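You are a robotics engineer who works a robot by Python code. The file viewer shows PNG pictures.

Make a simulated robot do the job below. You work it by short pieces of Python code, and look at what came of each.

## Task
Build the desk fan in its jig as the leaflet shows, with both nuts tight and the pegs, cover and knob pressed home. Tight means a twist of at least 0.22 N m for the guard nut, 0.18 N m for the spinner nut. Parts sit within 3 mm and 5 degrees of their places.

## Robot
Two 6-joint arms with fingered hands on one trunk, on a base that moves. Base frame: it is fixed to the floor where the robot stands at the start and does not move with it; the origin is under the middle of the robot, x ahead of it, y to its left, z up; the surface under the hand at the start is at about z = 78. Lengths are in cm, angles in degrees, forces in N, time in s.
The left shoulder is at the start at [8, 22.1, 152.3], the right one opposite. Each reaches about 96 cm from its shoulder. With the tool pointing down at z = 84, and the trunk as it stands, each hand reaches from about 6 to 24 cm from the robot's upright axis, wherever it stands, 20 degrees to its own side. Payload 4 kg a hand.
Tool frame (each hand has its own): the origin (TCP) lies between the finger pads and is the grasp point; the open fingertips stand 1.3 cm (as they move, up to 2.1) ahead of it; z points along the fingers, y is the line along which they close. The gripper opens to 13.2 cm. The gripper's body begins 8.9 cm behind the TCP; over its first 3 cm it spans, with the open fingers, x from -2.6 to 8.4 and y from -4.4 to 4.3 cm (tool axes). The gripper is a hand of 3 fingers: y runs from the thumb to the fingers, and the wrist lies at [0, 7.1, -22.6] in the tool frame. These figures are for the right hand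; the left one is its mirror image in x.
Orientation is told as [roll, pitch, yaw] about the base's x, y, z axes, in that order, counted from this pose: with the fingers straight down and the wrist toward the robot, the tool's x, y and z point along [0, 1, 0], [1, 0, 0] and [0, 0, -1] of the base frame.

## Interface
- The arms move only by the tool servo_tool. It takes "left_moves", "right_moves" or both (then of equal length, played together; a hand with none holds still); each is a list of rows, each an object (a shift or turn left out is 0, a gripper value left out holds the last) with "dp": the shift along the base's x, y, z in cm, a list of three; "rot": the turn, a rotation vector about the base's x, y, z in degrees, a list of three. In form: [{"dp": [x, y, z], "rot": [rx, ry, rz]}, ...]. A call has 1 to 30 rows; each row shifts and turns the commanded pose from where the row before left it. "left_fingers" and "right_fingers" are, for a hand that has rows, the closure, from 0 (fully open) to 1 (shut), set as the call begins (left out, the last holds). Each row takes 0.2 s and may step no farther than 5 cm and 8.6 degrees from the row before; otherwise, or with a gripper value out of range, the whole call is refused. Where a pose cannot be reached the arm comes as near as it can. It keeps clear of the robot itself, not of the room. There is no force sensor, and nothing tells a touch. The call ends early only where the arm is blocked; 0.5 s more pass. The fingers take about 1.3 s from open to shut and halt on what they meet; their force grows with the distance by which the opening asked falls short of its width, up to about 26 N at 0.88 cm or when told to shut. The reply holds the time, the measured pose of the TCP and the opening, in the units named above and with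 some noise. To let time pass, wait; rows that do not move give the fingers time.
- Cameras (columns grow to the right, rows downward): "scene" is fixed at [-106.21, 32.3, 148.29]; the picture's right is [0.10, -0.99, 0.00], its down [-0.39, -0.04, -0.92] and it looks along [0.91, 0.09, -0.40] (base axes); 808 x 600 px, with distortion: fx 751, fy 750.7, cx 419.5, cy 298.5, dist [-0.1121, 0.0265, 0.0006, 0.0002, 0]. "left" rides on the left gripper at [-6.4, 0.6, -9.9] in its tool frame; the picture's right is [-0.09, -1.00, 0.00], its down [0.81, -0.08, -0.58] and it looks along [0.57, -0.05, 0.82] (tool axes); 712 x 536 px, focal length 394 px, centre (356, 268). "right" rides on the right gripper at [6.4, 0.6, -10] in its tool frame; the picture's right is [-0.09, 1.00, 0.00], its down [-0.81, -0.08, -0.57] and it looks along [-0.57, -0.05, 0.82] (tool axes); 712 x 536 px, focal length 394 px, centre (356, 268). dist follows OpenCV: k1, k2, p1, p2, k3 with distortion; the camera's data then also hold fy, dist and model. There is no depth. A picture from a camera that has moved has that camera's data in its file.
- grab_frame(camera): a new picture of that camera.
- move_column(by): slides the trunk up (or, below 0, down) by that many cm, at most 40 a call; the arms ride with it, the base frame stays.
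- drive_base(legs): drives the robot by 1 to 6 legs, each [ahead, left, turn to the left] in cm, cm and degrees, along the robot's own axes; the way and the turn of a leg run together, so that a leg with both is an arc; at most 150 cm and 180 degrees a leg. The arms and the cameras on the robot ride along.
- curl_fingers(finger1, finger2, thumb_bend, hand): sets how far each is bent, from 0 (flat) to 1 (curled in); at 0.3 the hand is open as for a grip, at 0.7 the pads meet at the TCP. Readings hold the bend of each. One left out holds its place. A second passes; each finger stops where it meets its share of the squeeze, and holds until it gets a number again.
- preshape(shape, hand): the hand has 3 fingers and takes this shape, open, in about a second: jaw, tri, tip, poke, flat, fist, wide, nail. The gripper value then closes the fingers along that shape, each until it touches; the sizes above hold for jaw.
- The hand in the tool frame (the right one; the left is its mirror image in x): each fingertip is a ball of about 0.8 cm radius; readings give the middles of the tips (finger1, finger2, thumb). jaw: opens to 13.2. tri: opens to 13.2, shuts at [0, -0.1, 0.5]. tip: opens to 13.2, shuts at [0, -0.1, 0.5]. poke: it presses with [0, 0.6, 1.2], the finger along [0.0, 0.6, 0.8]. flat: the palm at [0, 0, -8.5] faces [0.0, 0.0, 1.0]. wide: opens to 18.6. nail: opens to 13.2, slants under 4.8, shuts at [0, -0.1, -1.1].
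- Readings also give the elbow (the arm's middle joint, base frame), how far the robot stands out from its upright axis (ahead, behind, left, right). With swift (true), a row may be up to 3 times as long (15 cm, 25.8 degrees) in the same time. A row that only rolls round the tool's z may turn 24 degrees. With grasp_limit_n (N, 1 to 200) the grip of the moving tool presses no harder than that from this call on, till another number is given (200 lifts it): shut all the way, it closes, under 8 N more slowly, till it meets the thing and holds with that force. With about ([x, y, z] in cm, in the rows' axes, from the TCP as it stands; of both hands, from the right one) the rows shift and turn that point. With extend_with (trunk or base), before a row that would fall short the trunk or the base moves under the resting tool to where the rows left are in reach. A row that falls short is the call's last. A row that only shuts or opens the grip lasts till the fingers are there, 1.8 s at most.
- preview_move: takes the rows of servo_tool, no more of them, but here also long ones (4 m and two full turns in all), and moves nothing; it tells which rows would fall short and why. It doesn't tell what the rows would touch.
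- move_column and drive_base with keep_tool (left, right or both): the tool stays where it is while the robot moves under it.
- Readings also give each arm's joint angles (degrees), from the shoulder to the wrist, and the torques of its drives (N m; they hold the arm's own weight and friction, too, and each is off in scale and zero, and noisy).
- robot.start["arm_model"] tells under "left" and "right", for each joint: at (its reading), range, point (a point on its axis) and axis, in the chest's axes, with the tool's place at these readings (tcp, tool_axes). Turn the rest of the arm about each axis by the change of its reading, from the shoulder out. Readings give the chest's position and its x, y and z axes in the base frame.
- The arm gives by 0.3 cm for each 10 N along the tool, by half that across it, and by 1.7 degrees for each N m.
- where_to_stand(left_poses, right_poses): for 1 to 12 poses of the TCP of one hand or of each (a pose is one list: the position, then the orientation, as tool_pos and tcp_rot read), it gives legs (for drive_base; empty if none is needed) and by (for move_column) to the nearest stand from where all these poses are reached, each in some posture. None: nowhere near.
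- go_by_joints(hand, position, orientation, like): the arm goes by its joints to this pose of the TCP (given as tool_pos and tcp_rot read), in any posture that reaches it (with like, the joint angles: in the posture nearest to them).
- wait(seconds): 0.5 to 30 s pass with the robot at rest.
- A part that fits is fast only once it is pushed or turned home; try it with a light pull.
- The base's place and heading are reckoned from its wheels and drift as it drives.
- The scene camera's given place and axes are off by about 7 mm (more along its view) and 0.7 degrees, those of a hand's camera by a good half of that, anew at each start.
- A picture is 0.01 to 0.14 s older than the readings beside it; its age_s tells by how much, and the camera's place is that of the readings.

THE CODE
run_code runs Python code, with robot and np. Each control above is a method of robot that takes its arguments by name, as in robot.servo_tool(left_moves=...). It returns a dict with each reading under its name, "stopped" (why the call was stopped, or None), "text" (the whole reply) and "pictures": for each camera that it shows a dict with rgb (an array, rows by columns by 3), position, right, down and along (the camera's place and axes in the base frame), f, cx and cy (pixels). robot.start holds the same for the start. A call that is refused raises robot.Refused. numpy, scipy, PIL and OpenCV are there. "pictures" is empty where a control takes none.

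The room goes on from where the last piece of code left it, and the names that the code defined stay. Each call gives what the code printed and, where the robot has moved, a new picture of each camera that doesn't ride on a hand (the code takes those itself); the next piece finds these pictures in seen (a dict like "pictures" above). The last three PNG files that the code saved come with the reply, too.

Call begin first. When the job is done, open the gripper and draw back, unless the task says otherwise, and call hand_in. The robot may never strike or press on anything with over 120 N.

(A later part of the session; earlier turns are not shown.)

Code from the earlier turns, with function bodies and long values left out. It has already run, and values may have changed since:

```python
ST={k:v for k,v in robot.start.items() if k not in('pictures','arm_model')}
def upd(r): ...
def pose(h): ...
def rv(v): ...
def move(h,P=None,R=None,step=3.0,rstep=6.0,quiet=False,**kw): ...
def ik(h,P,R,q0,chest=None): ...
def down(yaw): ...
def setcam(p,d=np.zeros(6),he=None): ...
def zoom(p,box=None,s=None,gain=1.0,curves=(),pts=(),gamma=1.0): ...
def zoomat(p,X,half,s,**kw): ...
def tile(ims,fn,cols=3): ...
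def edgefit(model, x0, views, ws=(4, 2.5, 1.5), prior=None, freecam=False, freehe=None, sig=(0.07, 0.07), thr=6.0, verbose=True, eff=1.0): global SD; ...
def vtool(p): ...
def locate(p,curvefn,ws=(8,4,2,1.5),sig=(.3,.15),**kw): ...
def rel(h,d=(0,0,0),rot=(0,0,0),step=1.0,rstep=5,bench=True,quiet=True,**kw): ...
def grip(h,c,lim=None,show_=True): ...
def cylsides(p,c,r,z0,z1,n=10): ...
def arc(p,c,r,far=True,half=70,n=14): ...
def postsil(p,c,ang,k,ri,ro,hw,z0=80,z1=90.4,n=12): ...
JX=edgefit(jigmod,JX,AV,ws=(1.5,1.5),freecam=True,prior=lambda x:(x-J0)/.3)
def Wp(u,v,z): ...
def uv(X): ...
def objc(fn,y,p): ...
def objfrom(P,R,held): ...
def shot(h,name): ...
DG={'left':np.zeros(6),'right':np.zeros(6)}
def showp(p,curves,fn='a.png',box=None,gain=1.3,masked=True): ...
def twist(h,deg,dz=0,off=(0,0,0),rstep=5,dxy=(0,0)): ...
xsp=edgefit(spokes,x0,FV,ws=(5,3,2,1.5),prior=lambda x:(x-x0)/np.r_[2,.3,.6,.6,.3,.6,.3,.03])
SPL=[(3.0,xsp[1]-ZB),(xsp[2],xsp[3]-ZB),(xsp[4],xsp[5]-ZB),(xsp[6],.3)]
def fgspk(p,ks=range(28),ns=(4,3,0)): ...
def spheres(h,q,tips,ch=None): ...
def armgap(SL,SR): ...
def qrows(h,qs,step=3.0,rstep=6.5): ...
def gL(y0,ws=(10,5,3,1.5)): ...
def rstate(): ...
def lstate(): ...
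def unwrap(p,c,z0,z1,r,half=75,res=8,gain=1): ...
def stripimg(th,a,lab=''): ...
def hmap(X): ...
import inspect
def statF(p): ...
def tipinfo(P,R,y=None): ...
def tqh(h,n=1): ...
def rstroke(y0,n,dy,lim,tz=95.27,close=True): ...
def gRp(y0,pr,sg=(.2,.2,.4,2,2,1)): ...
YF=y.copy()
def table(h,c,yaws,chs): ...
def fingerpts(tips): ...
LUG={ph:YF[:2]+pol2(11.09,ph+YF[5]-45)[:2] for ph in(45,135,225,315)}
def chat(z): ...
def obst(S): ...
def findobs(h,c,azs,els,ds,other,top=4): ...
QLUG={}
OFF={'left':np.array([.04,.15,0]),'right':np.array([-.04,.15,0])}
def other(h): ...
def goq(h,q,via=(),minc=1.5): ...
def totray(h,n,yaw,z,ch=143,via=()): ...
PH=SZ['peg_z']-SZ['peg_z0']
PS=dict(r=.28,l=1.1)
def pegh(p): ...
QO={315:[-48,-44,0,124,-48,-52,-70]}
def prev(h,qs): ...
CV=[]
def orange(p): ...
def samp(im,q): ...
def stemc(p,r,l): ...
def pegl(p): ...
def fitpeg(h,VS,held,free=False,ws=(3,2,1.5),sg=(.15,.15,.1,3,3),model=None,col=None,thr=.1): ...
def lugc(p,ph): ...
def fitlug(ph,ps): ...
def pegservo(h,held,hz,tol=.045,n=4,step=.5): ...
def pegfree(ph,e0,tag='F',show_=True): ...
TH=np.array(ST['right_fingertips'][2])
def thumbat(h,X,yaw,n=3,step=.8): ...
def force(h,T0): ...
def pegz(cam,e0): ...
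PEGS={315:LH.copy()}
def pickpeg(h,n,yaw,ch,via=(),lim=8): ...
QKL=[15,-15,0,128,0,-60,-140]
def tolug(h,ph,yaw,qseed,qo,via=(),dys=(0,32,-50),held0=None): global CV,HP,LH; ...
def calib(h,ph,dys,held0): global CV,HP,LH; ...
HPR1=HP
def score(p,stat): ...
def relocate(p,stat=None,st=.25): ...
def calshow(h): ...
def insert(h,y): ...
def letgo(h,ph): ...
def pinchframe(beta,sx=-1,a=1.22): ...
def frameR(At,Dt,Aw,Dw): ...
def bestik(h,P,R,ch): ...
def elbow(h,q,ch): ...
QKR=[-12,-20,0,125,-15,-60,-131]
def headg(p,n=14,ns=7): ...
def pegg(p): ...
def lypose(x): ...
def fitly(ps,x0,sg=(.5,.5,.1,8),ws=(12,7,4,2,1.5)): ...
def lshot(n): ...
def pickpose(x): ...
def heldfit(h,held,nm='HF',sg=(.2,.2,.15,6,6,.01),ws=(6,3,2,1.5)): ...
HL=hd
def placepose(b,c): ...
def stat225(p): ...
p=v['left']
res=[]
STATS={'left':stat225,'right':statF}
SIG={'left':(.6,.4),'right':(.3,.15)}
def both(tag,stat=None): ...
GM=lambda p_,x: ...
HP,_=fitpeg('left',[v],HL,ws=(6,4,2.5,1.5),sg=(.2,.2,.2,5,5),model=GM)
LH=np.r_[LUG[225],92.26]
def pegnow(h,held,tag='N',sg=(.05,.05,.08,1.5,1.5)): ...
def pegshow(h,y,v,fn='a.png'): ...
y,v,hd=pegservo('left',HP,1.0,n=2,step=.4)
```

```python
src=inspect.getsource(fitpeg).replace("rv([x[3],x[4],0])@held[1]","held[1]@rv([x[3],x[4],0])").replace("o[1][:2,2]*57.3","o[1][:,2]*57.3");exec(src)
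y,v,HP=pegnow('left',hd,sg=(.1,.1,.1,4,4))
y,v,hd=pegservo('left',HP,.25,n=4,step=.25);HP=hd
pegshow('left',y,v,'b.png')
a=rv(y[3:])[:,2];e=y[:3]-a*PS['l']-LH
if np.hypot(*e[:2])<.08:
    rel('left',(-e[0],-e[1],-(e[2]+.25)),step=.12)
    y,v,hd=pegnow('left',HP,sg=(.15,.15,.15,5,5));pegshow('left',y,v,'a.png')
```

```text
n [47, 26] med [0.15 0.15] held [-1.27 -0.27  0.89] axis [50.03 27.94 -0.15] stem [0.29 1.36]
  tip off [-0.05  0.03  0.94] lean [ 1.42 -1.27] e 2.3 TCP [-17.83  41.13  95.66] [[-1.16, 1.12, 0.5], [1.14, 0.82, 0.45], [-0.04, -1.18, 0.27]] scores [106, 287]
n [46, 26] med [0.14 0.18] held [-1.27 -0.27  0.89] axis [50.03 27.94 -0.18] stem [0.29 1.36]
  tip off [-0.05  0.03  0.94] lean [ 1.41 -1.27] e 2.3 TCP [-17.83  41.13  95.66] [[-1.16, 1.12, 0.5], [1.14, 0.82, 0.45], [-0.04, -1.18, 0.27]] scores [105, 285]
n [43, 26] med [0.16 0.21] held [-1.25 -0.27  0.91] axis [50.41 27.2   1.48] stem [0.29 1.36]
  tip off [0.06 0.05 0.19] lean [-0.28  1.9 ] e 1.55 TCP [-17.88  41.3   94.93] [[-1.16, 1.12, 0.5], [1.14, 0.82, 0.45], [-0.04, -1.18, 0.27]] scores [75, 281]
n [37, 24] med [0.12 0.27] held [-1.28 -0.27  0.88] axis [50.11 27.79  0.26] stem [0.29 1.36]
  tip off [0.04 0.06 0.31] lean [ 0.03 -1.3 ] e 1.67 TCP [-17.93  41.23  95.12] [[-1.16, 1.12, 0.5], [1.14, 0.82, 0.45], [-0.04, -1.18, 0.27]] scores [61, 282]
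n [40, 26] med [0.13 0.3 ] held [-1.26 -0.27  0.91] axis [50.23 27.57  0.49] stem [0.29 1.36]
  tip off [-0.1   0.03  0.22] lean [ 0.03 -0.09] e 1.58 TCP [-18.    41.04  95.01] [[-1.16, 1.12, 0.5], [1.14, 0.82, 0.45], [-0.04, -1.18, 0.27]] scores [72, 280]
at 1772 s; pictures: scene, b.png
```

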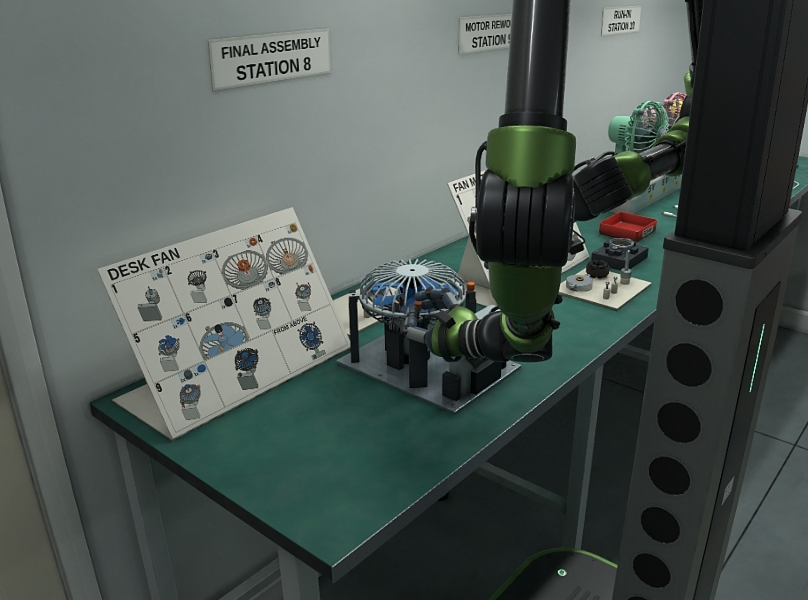

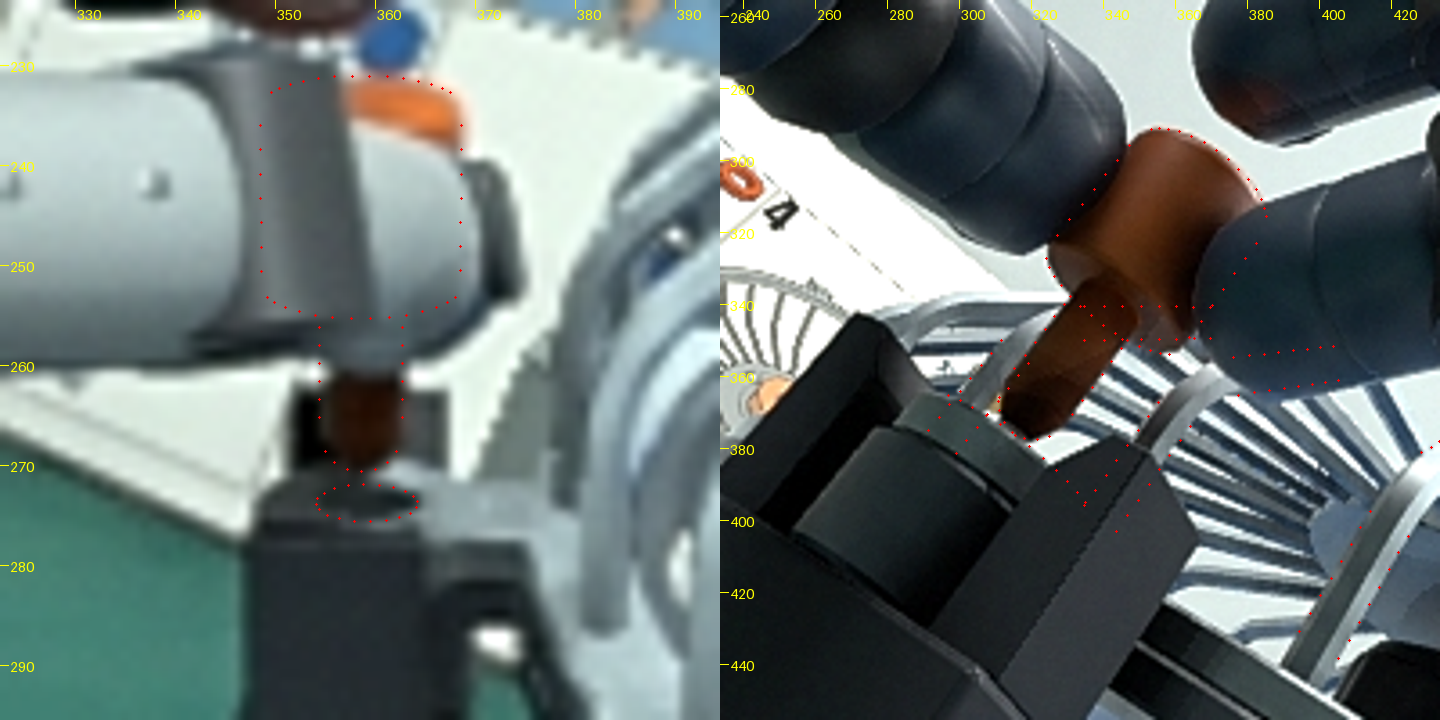

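```python
rel('left',(.07,-.02,-.45),step=.1)
y,v,hd=pegnow('left',HP,sg=(.15,.15,.15,5,5));pegshow('left',y,v,'a.png')
```

```text
n [33, 23] med [0.11 0.12] held [-1.25 -0.29  0.89] axis [49.53 28.78 -1.41] stem [0.29 1.36]
  tip off [-0.09 -0.02 -0.23] lean [ 0.57 -2.46] e 1.13 TCP [-17.91  41.07  94.58] [[-1.16, 1.12, 0.5], [1.14, 0.82, 0.45], [-0.04, -1.18, 0.27]] scores [50, 278]
at 1775 s; pictures: scene, a.png
```

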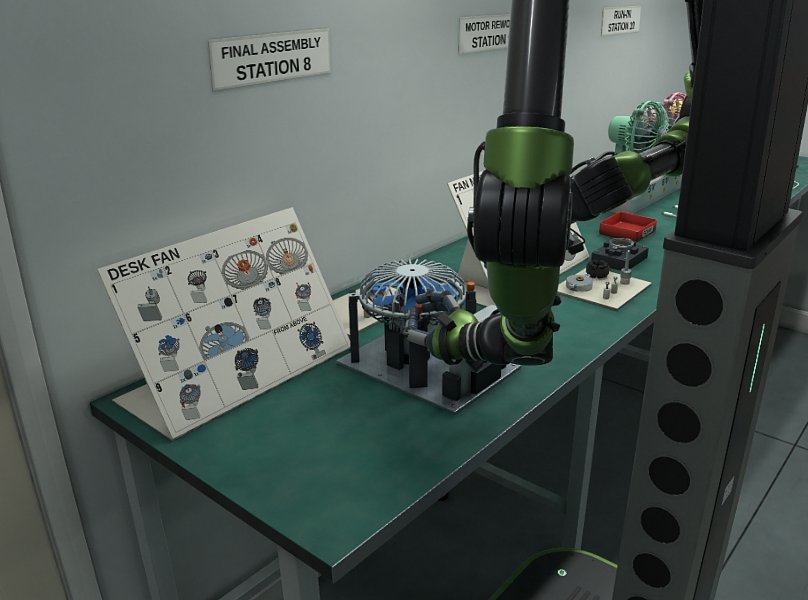

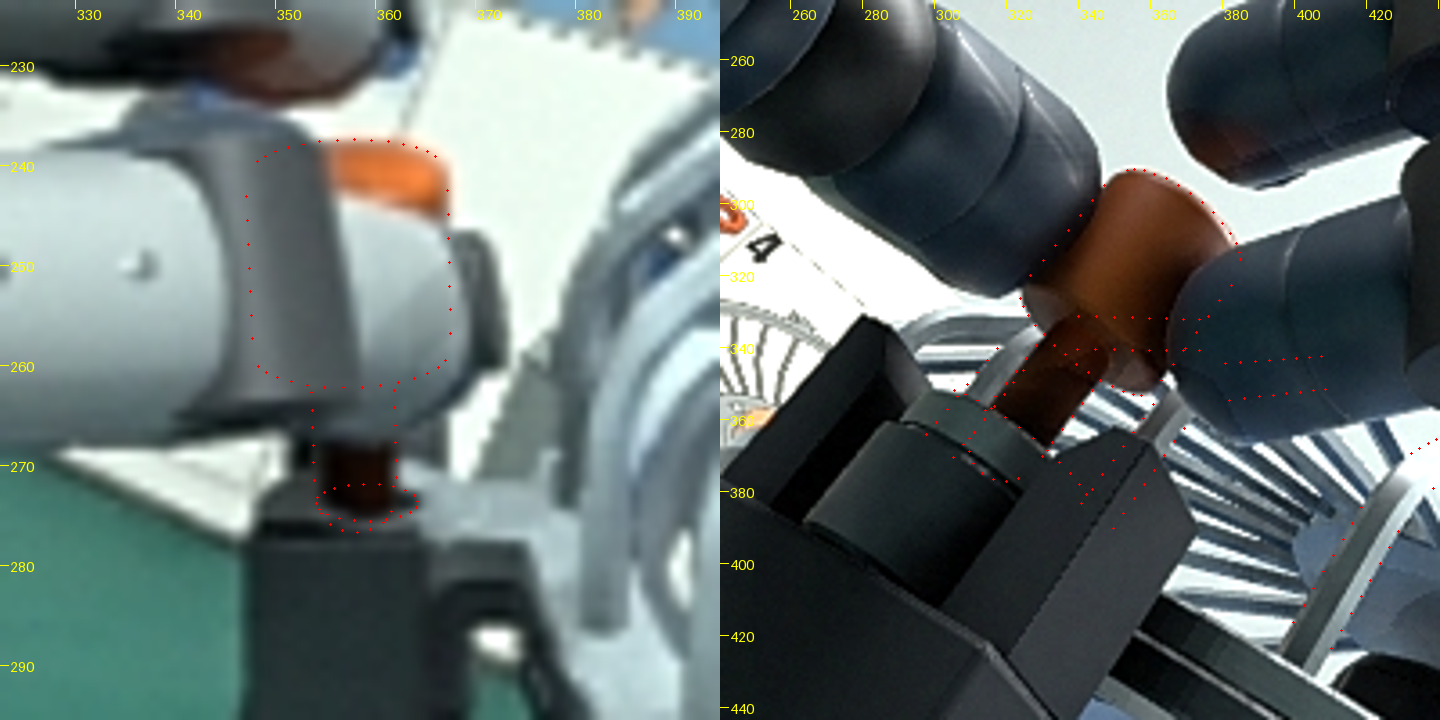

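```python
rel('left',(.08,.08,-.3),step=.1)
y,v,hd=pegnow('left',hd,sg=(.15,.15,.15,5,5));pegshow('left',y,v,'a.png')
```

```text
n [27, 14] med [0.21 0.09] held [-1.25 -0.27  0.82] axis [49.27 29.19  1.97] stem [0.29 1.36]
  tip off [-0.08  0.01 -0.47] lean [2.23 0.46] e 0.89 TCP [-17.92  41.2   94.2 ] [[-1.16, 1.12, 0.5], [1.14, 0.82, 0.45], [-0.04, -1.18, 0.27]] scores [36, 280]
at 1777 s; pictures: scene, a.png
```

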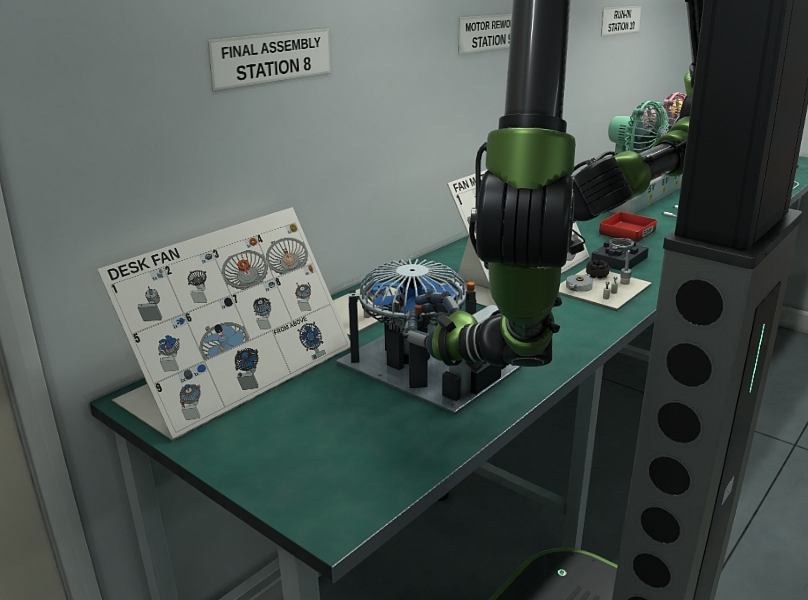

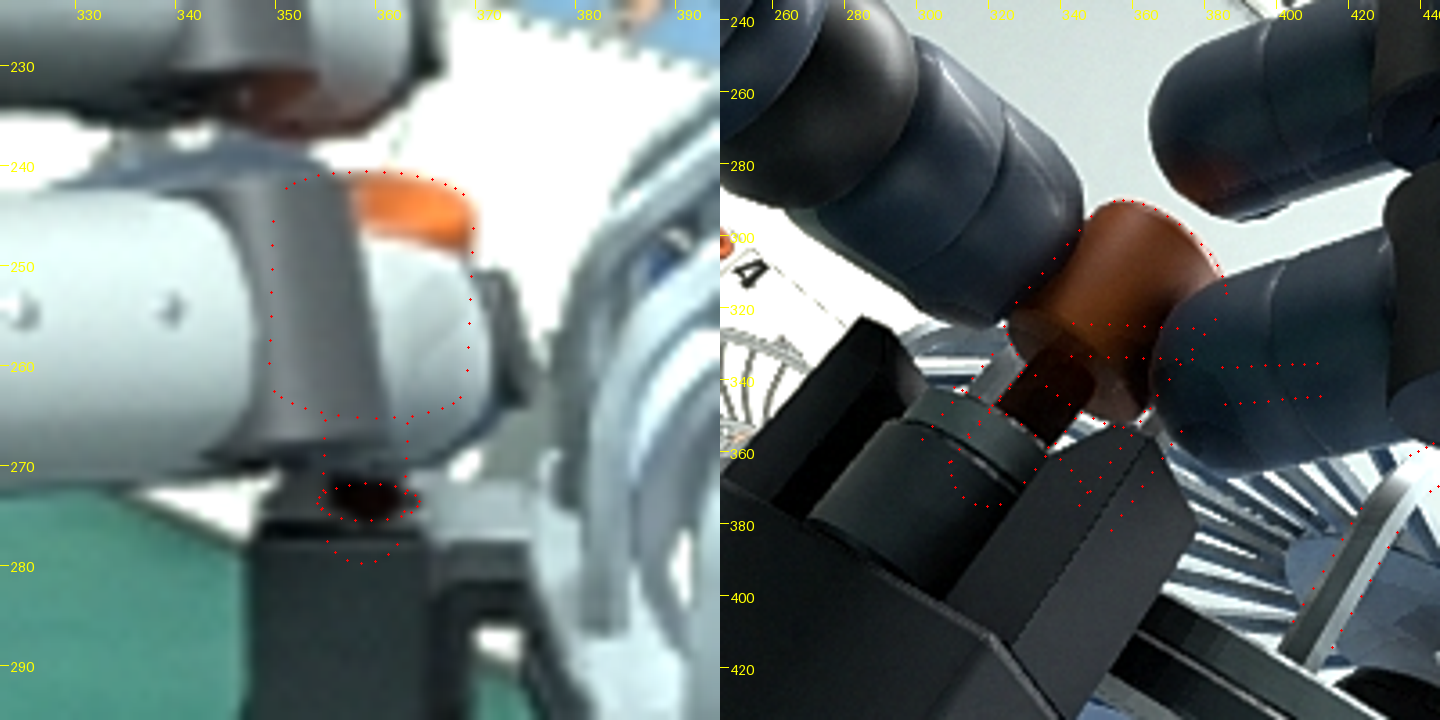

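```python
rel('left',(-.02,0,-.23),step=.08)
y,v,hd=pegnow('left',hd,sg=(.15,.15,.15,5,5));pegshow('left',y,v,'a.png')
```

```text
n [25, 15] med [0.15 0.05] held [-1.22 -0.29  0.83] axis [48.22 30.86  2.5 ] stem [0.29 1.36]
  tip off [-0.14 -0.01 -0.71] lean [4.1  0.18] e 0.65 TCP [-17.89  41.2   94.11] [[-1.16, 1.12, 0.5], [1.14, 0.82, 0.45], [-0.04, -1.18, 0.27]] scores [30, 270]
at 1779 s; pictures: scene, a.png
```

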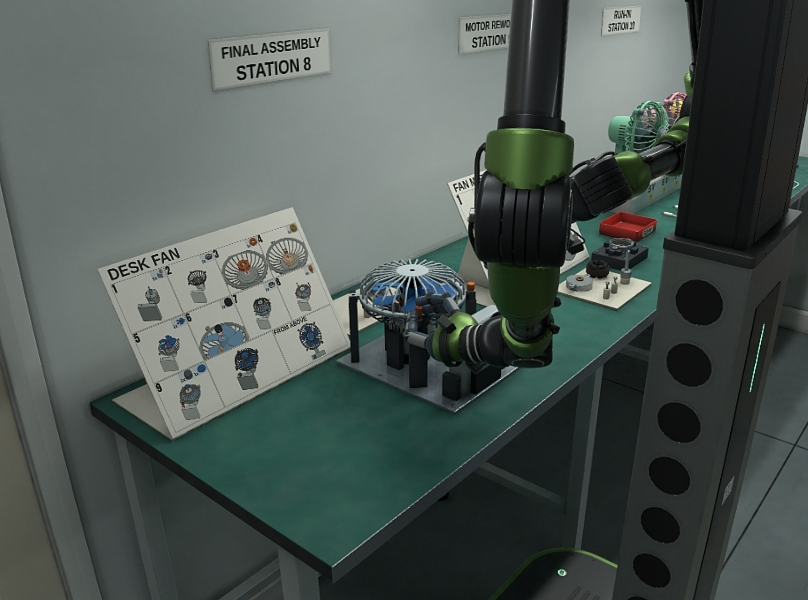

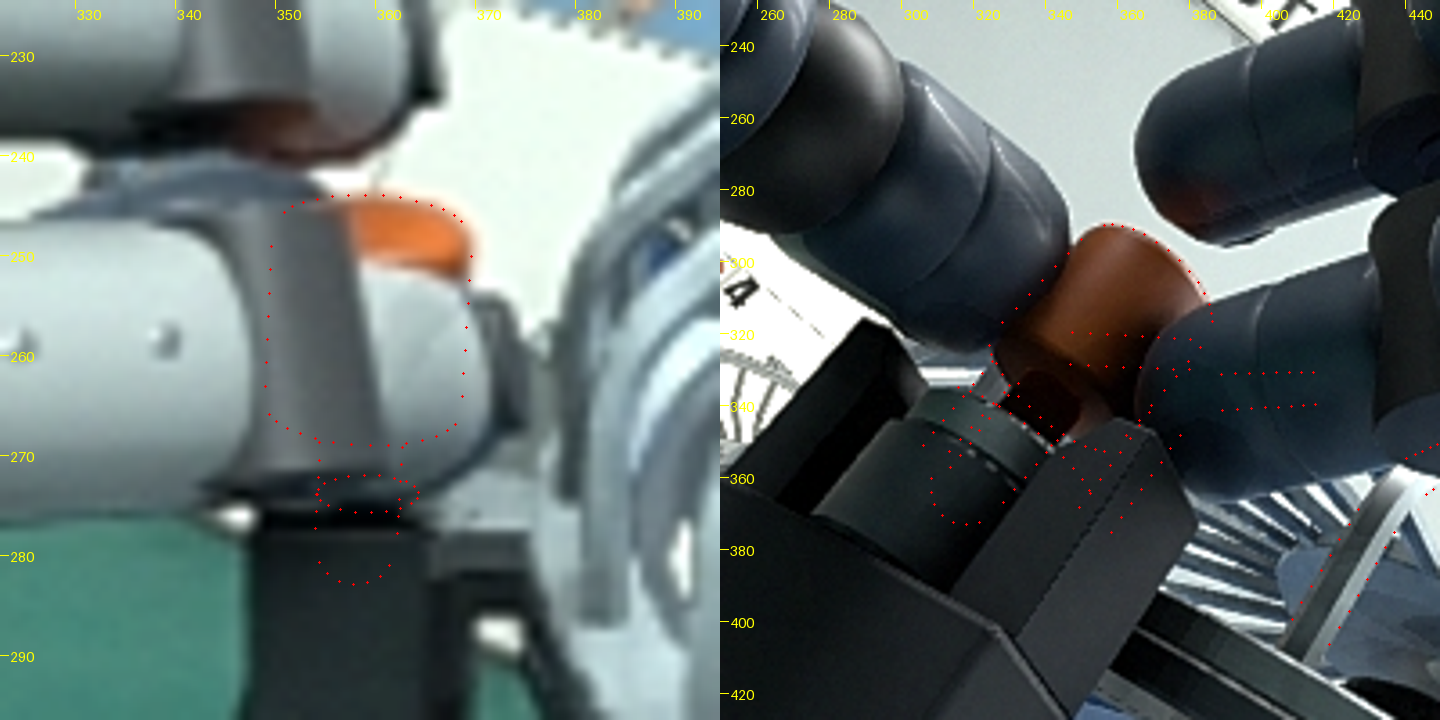

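```python
grip('left',1-1.9/13.2,6)
pl=shot('left','rl');d=-pose('left')[1][:,2];d[2]=0
rel('left',d*1.5+[0,0,.25],step=.25,bench=False);rel('left',d*1.5+[0,0,1.5],step=.5,bench=False)
v=both('F');y0=np.r_[LH[:2],LH[2]+.6,0,0,0]
for p in v.values(): p['mask'][:]=True
y=edgefit(lambda y,p:objc(headg,y,p),y0,list(v.values()),ws=(5,3,2,1.5),prior=lambda y:(y-y0)/(.1,.1,.3,5,5,.01));print(y[:3]-LH,y[3:])
tile([zoomat(v['right'],Wp(*LH)+[0,0,1],36,7,gain=1.4,curves=[np.concatenate(objc(headg,y,v['right']))]),zoomat(v['left'],Wp(*LH)+[0,0,1],80,3.15,gain=1.8),zoomat(pl,Wp(*LH)+[0,0,1],100,2.5,gain=1.8)],'a.png',3)
```

```text
grip 0.8560606060606061 open 1.81 [0.66, 0.67, 0.65] [[-1.17, 1.54, 0.6], [1.14, 1.39, 0.39], [-0.04, -1.42, 0.34]]
n [32, 42] med [0.72 0.15]
[-0.02  0.05  0.61] [4.2  5.64 0.  ]
at 1785 s; pictures: scene, a.png
```

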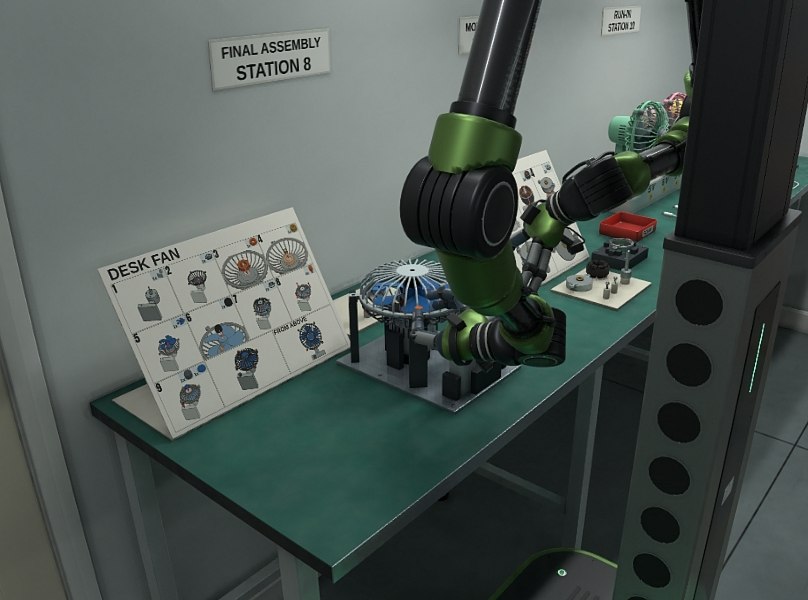

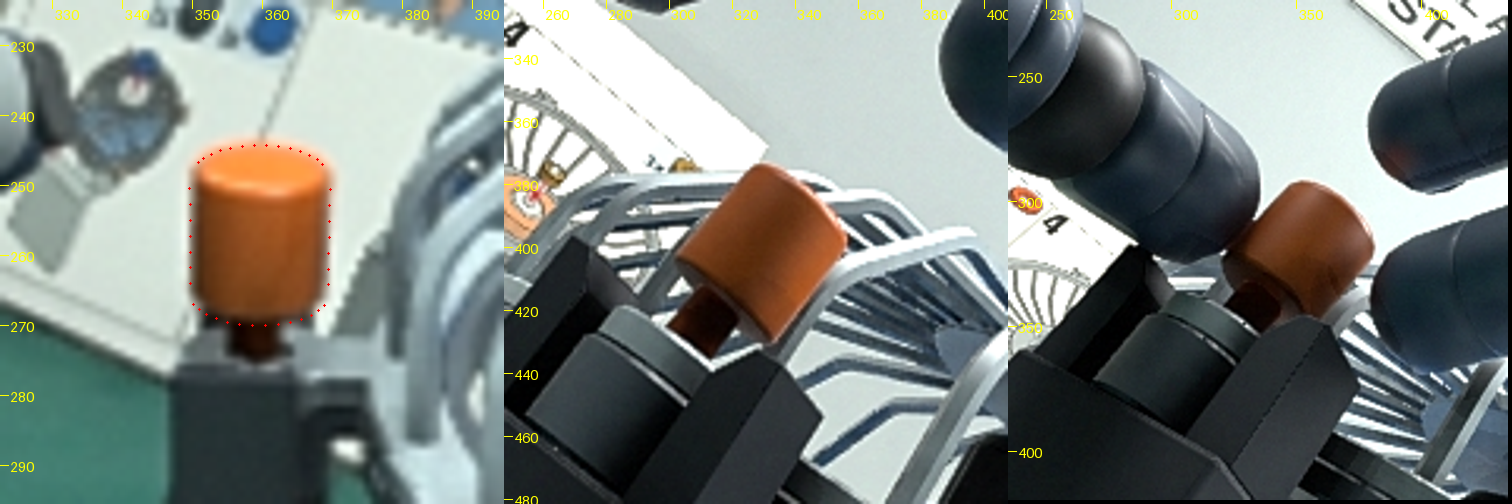

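```python
rel('left',(0,0,7),step=1.5);print(ST['left_joint angles'])
Rv=down(220);qv,e=ik('left',Wp(*LUG[225],103)+[0,0,0],Rv,QLUG[225]);print(qv,e)
q0=np.array(ST['left_joint angles']);qm=(q0+qv)/2+[0,0,0,6,0,0,0]
if prev('left',[q0,qm,qv]): goq('left',qv,via=[qm])
STATS['left']=statF;SIG['left']=(.3,.15);DG['left']=np.r_[-.15,0,.1,0,0,0]
grip('left',1-4.5/13.2,200);upd(robot.wait(seconds=.5))
p=shot('left','t');p['d']=DG['left'].copy();setcam(p,p['d']);relocate(p)
showp(p,statF(p),'a.png')
```

```text
[-84.7, -41.7, 0.0, 100.5, -70.5, -87.8, 55.3]
[ -32.51  -18.62    0.    122.67  -37.54  -89.59 -112.79] 2.45562598831717e-11
10 every row is in reach
left path gap 1.9 obst 3.2
grip 0.6590909090909091 open 4.46 [0.57, 0.56, 0.56] [[-1.17, 3.0, 0.53], [1.14, 3.13, 0.51], [0.01, -3.07, 0.46]]
left d [-0.16  0.13  0.03  0.02  0.17  0.06] [377, 172, 376, 376, 186, 376, 167, 376, 375, 177]
at 1792 s; pictures: scene, a.png
```

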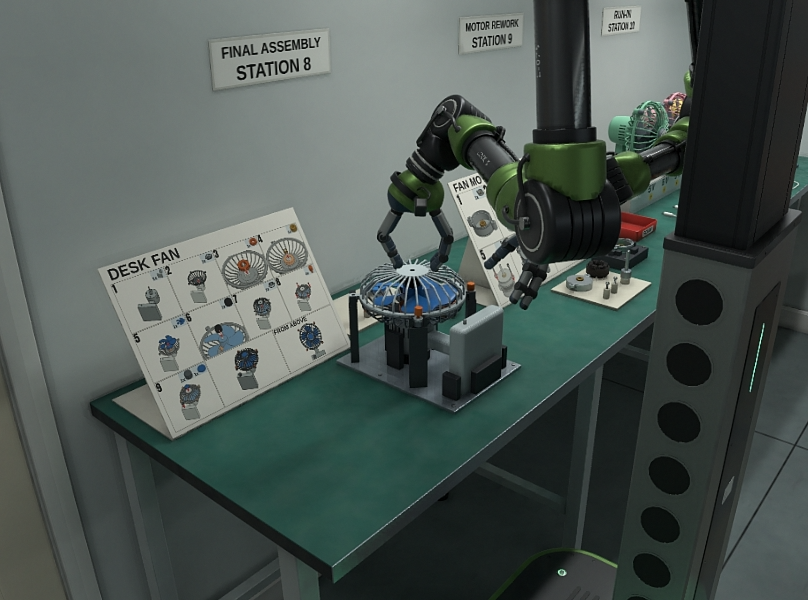

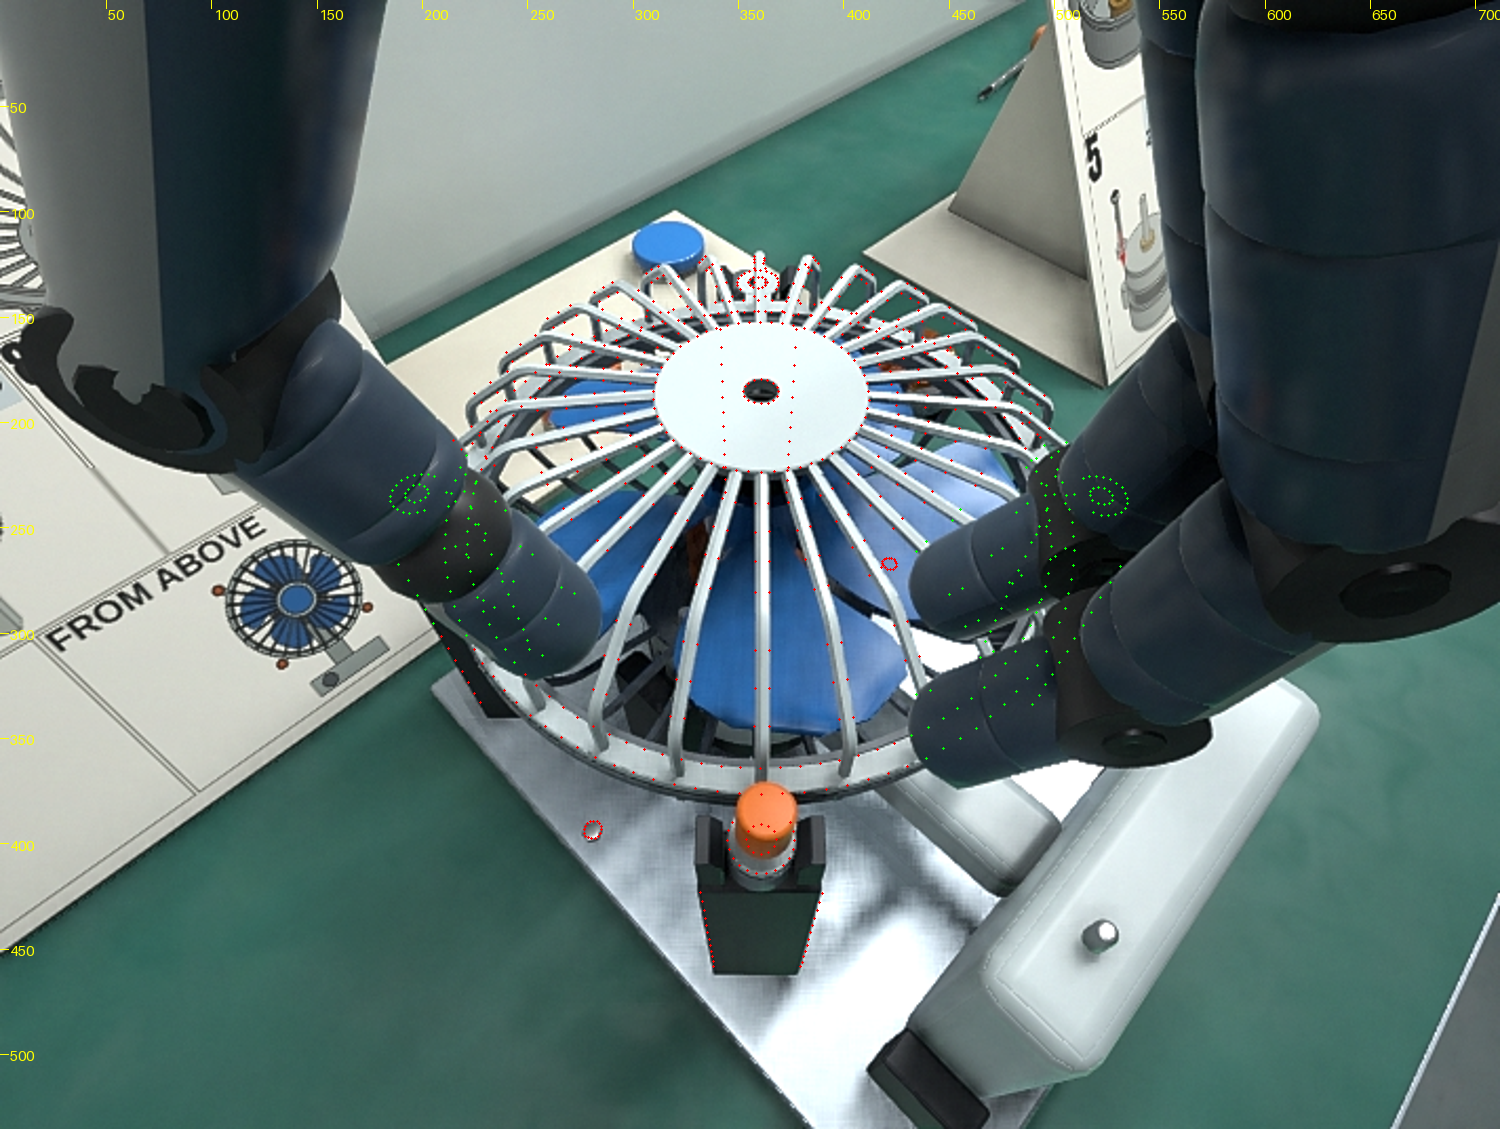

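```python
def where(h,curves,name=None,ws=(6,3,2,1.5),**kw):
    p=shot(h,name or 'W'+h);p['d']=DG[h].copy();setcam(p,p['d'])
    P,R=locate(p,curves,ws=ws,verbose=False,**kw);DG[h]=p['d']*.9;return P,R,p
def presshome(h,top,yw,fmax=19,n=10,fn='a.png',view=None,hf=32):
    global TH
    o=other(h);TH=np.array(ST[h+'_fingertips'][2]);TH[0]=0;R=down(yw)
    q,e=ik(h,Wp(*(top+[0,0,.3]))-R@TH,R,np.array(ST[h+'_joint angles']))
    g=armgap(spheres(h,q,ST[h+'_fingertips']),spheres(o,ST[o+'_joint angles'],ST[o+'_fingertips']));print('gap',round(g,1),q.round(),round(e,3))
    if g<1 or e>.05: raise Exception('gap')
    move(h,Wp(*(top+[0,0,3.5]))-R@TH,R,step=1.2,quiet=True)
    P,R,p=thumbat(h,top+[0,0,2.2],yw)
    P,R,p=thumbat(h,top+[0,0,1.35],yw,n=2,step=.4)
    rel(h,(0,0,-.12),step=.08);T0=tqh(h,2);ims=[]
    for i in range(n):
        rel(h,(0,0,-.25),step=.125);F,M=force(h,T0)
        p=shot(o,'Z');p['d']=DG[o].copy();setcam(p,p['d']);ims.append(zoomat(p,Wp(*top)-[0,0,.6],hf,160/hf,gain=1.5))
        P,R=pose(h);print(i,'tip',uv(P+R@np.array(ST[h+'_fingertips'][2]))-top,'F',F)
        if abs(F[2])>fmax: break
    rel(h,(0,0,1.5),step=.4);rel(h,(0,0,2.5),step=1);tile(ims,fn,5)
presshome('left',LH+[.05,-.05,.62+PH],222,fn='b.png')
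y,v=pegfree(225,.1)
```

```text
gap 5.7 [-39. -20.   0. 110. -39. -84. -97.] 0.0
 err [-0.13 -0.02  1.34] [ 0.11  0.19 -0.11]
 err [0.05 0.07 0.02] [ 0.15  0.17 -0.12]
 err [-0.09 -0.01 -0.01] [-0.29 -0.14  0.37]
 err [-0.09 -0.01  0.84] [-0.28 -0.12  0.38]
 err [ 0.01 -0.05 -0.03] [ 0.04  0.23 -0.15]
0 tip [0.15 0.   1.06] F [ 2.06 -0.05 -3.23]
1 tip [0.13 0.04 0.96] F [ 1.42 -0.26 -4.87]
2 tip [0.01 0.04 0.55] F [ 0.36  2.76 -5.67]
3 tip [-0.11  0.1   0.43] F [ 0.94  2.33 -5.89]
4 tip [0.1  0.08 0.32] F [-0.5  -0.79 -5.22]
5 tip [0.03 0.04 0.22] F [ 1.34 -0.71 -9.4 ]
6 tip [-0.14  0.14  0.13] F [  2.41  -0.   -14.72]
7 tip [0.01 0.11 0.02] F [  2.41  -0.2  -19.74]
peg at [-0.06 -0.01  0.03] lean [-0.26  0.45] score 51
at 1819 s; pictures: scene, b.png, a.png
```

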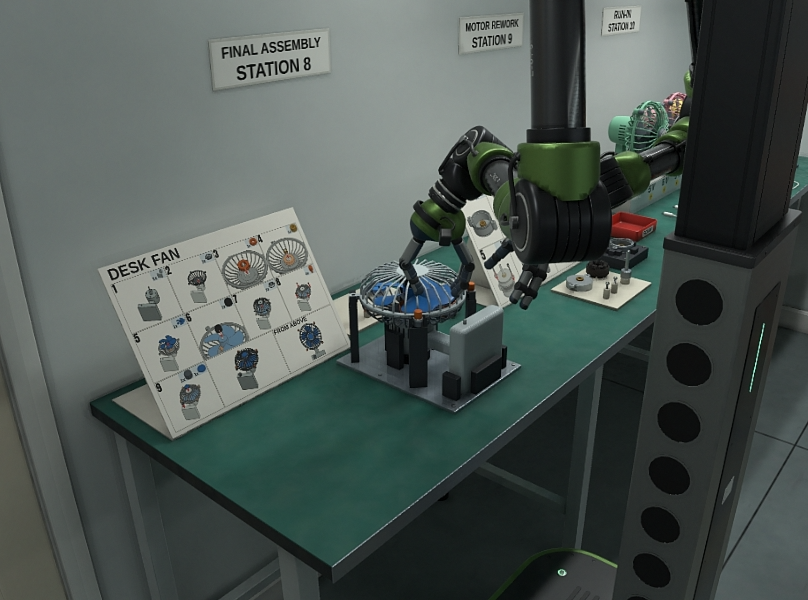

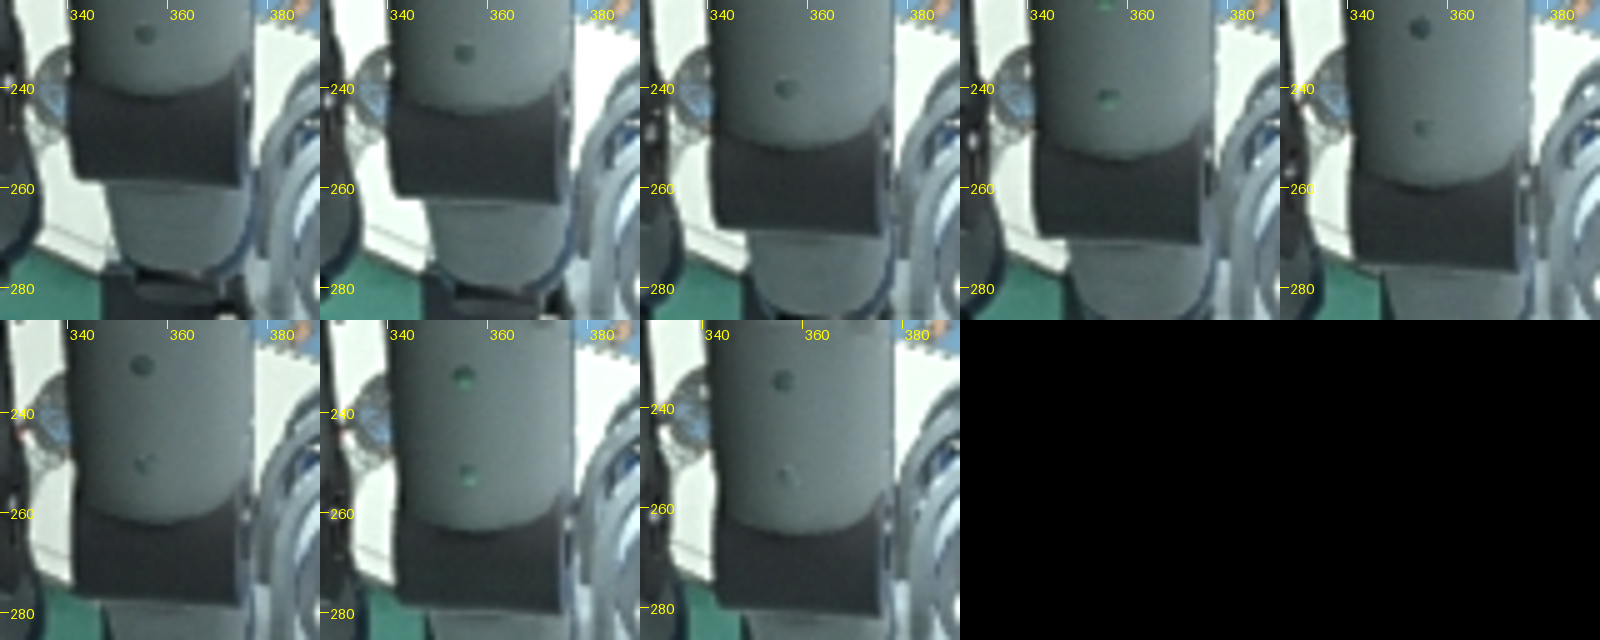

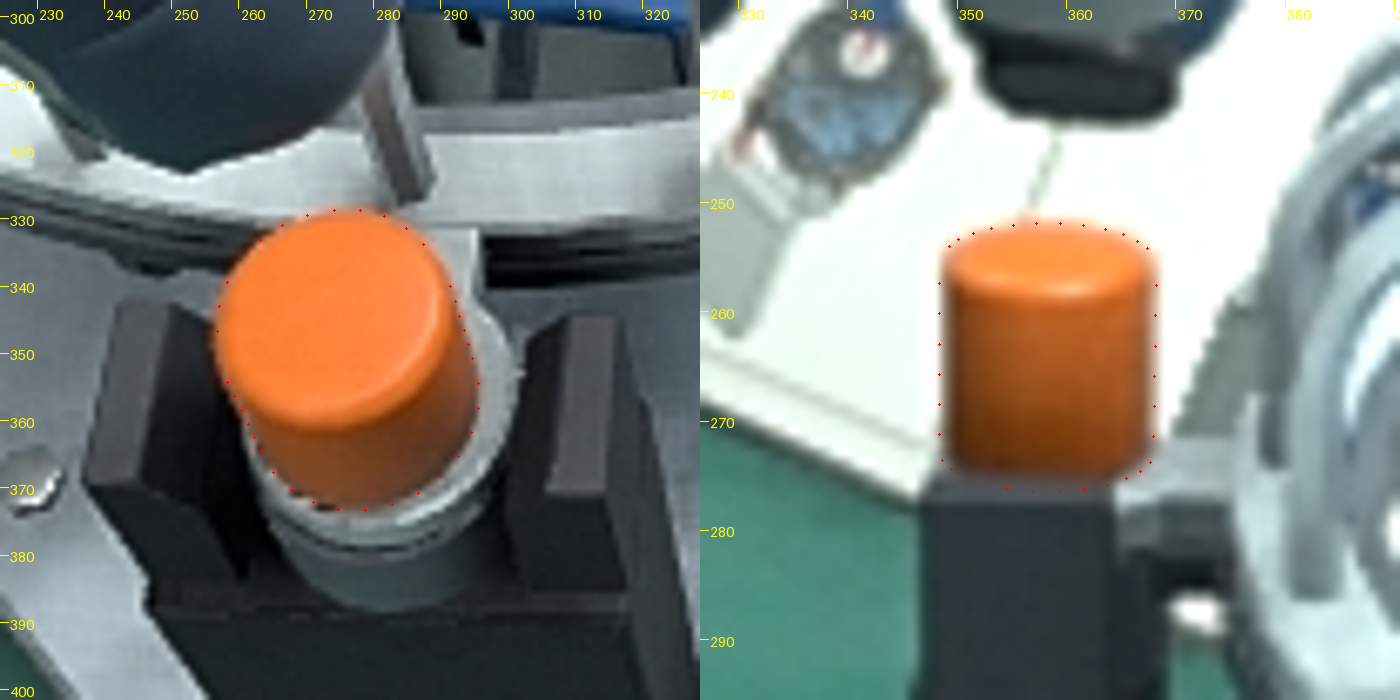

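```python
PEGS[225]=LH.copy()
src=inspect.getsource(pickpeg).replace("grip(h,1,lim)","grip(h,1-op/13.2,lim);upd(robot.wait(seconds=1))").replace("lim=8)","lim=5,op=.33)").replace("tol=.075,n=4","tol=.07,n=4");exec(src)
rel('left',(-1,0,4),step=1.5)
upd(robot.preshape(shape='wide',hand='left'))
q0=np.array(ST['left_joint angles'])
if prev('left',[q0,QKL]): goq('left',QKL)
via=[[-60,-35,0,124,-45,-72,-68],[-35,-30,0,128,-30,-65,-105],QKR]
grip('right',1-3/13.2,8)
if prev('right',[ST['right_joint angles'],*via]): goq('right',via[-1],via=via[:-1])
DG['right']=np.r_[-.05,.0,.0,0,0,0]
HP0=pickpeg('right','peg2',160,152)
```

```text
6 every row is in reach
left path gap 3.6 obst 8.4
grip 0.7727272727272727 open 3.06 [0.62, 0.61, 0.61] [[1.26, 2.16, 0.44], [-1.2, 2.27, 0.54], [0.05, -2.39, 0.41]]
6 every row is in reach
right path gap 15.8 obst 3.9
right path gap 20.4 obst 7.0
chest [0.62, 8.47, 152.01] L [-31.94  55.02 106.05] R [-2.68 69.3  96.55] []
 err [0.16 0.23 2.57] [-0.06 -0.02 -0.12]
 err [ 0.03 -0.18 -0.13] [-0.03 -0.04 -0.06]
 err [ 0.05 -0.01 -0.  ] [-0.02 -0.01 -0.07]
 err [ 0.05 -0.01  1.93] [-0.02 -0.01 -0.07]
 err [-0.16 -0.04 -0.08] [-0.05  0.03  0.38]
 err [-0.02 -0.02  0.03] [-0.08  0.01 -0.15]
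grip 0.975 open 0.69 [0.68, 0.68, 0.69] [[1.21, 1.05, 0.49], [-1.14, 1.18, 0.35], [-0.05, -0.99, 0.38]]
held [-0.03  0.16  1.42]
[[1.19, 1.11, 0.35], [-1.19, 1.22, 0.46], [-0.05, -0.99, 0.38]]
at 1849 s; pictures: scene, a.png
```

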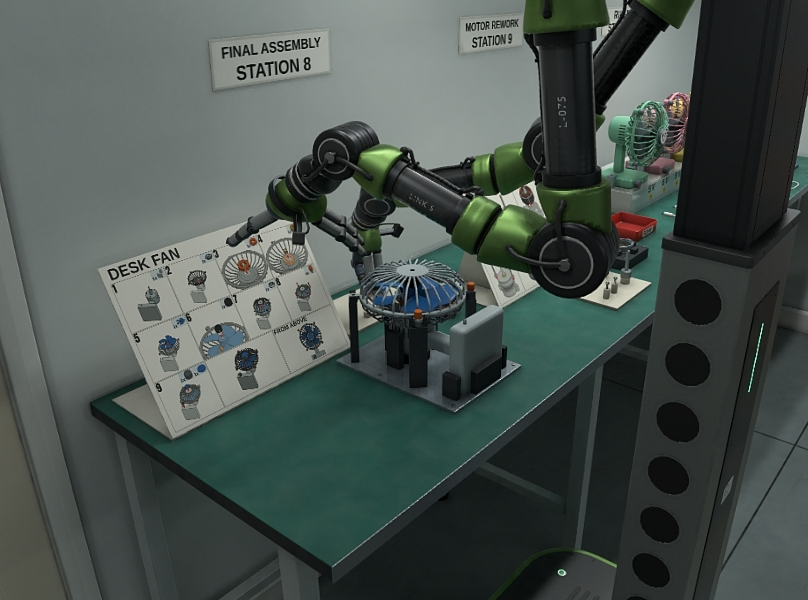

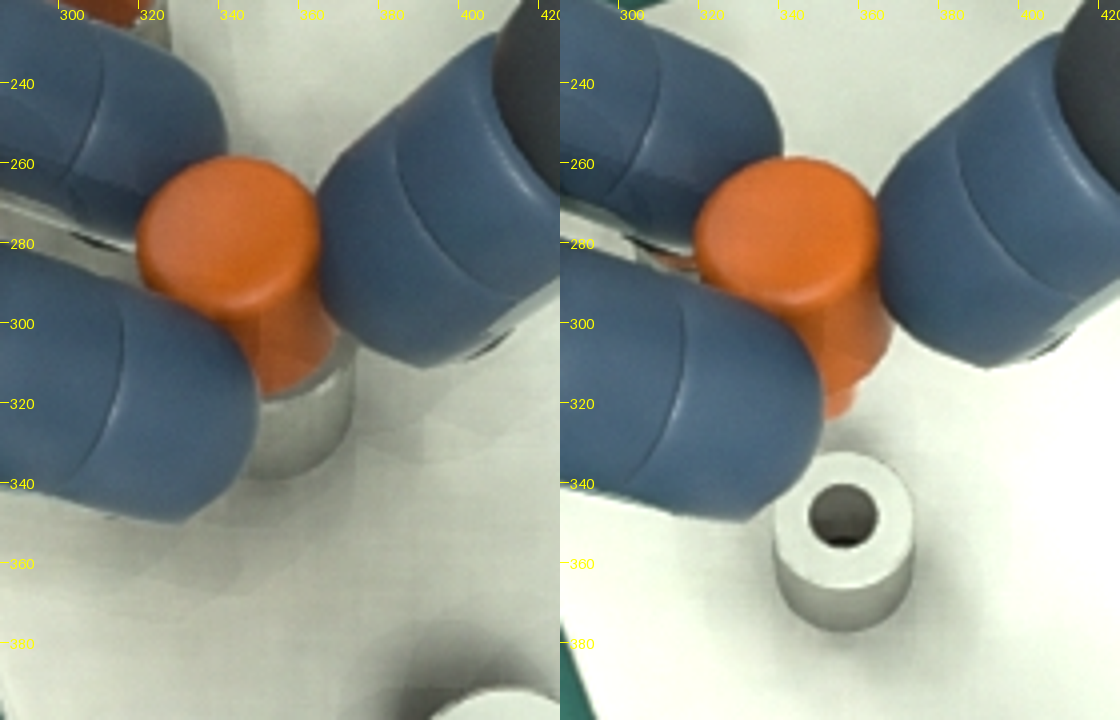

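```python
def calib(h,ph,dys,held0):
    global LH,HP,CV
    o=other(h);CV=[]
    for c in(o,h):
        p=shot(c,'t');p['d']=DG[c].copy();setcam(p,p['d']);relocate(p,STATS[c])
    for i,d in enumerate(dys):
        if d: twist(h,d,off=OFF[h],rstep=6)
        CV.append(both('C%d'%i))
    twist(h,-sum(dys),off=OFF[h],rstep=6)
    print([[round(score(p,STATS[c])) for c,p in v.items()] for v in CV])
    HP,_=fitpeg(h,CV,held0,ws=(6,4,2.5,1.5),sg=(.2,.2,.15,5,5),model=GM)
    LH=fitlug(ph,[p for v in CV for p in v.values()]);calshow(h)
DG['left']=np.array([-.2,.06,.12,.13,.22,.08])
tolug('right',135,120,QLUG[135],QO[135],dys=(0,36,-52),held0=(HPR1[0]+[0,.1,.05],HPR1[1]))
tile([zoomat(v['right'],Wp(*LH),26,9,gain=1.3,gamma=.7,curves=[np.concatenate(objc(lambda p_:lugc(p_,135),np.r_[LH,0,0,0],v['right']))]) for v in CV],'b.png',3)
```

```text
chest [0.54, 8.31, 157.27] L [-32.02  55.1  111.45] R [ -2.3   68.64 102.56] []
right path gap 1.8 obst 2.4
3 every row is in reach
left path gap 1.7 obst 5.8
left d [-0.26  0.25  0.1  -0.05  0.1  -0.06] [370, 258, 369, 235, 237, 370, 200, 369, 231, 235]
right d [-0.32  0.26 -0.03  0.03 -0.01  0.01] [45, 27, 113, 36, 29, 46, 24, 111, 28, 28]
[[376, 114], [372, 110], [369, 61]]
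n [31, 40, 33, 40, 33, 35] med [0.27 0.32 0.15 0.18 0.61 0.25] held [-0.01  0.36  1.33] axis [ -0.59   4.25 -57.14] stem [0.29 1.36]
n [44, 44, 44, 44, 44, 16] med [0.21 0.22 0.18 0.18 0.19 0.79]
lug [-17.65  57.39  92.25] [-0.01  0.   -0.01]
at 1866 s; pictures: scene, a.png, b.png
```

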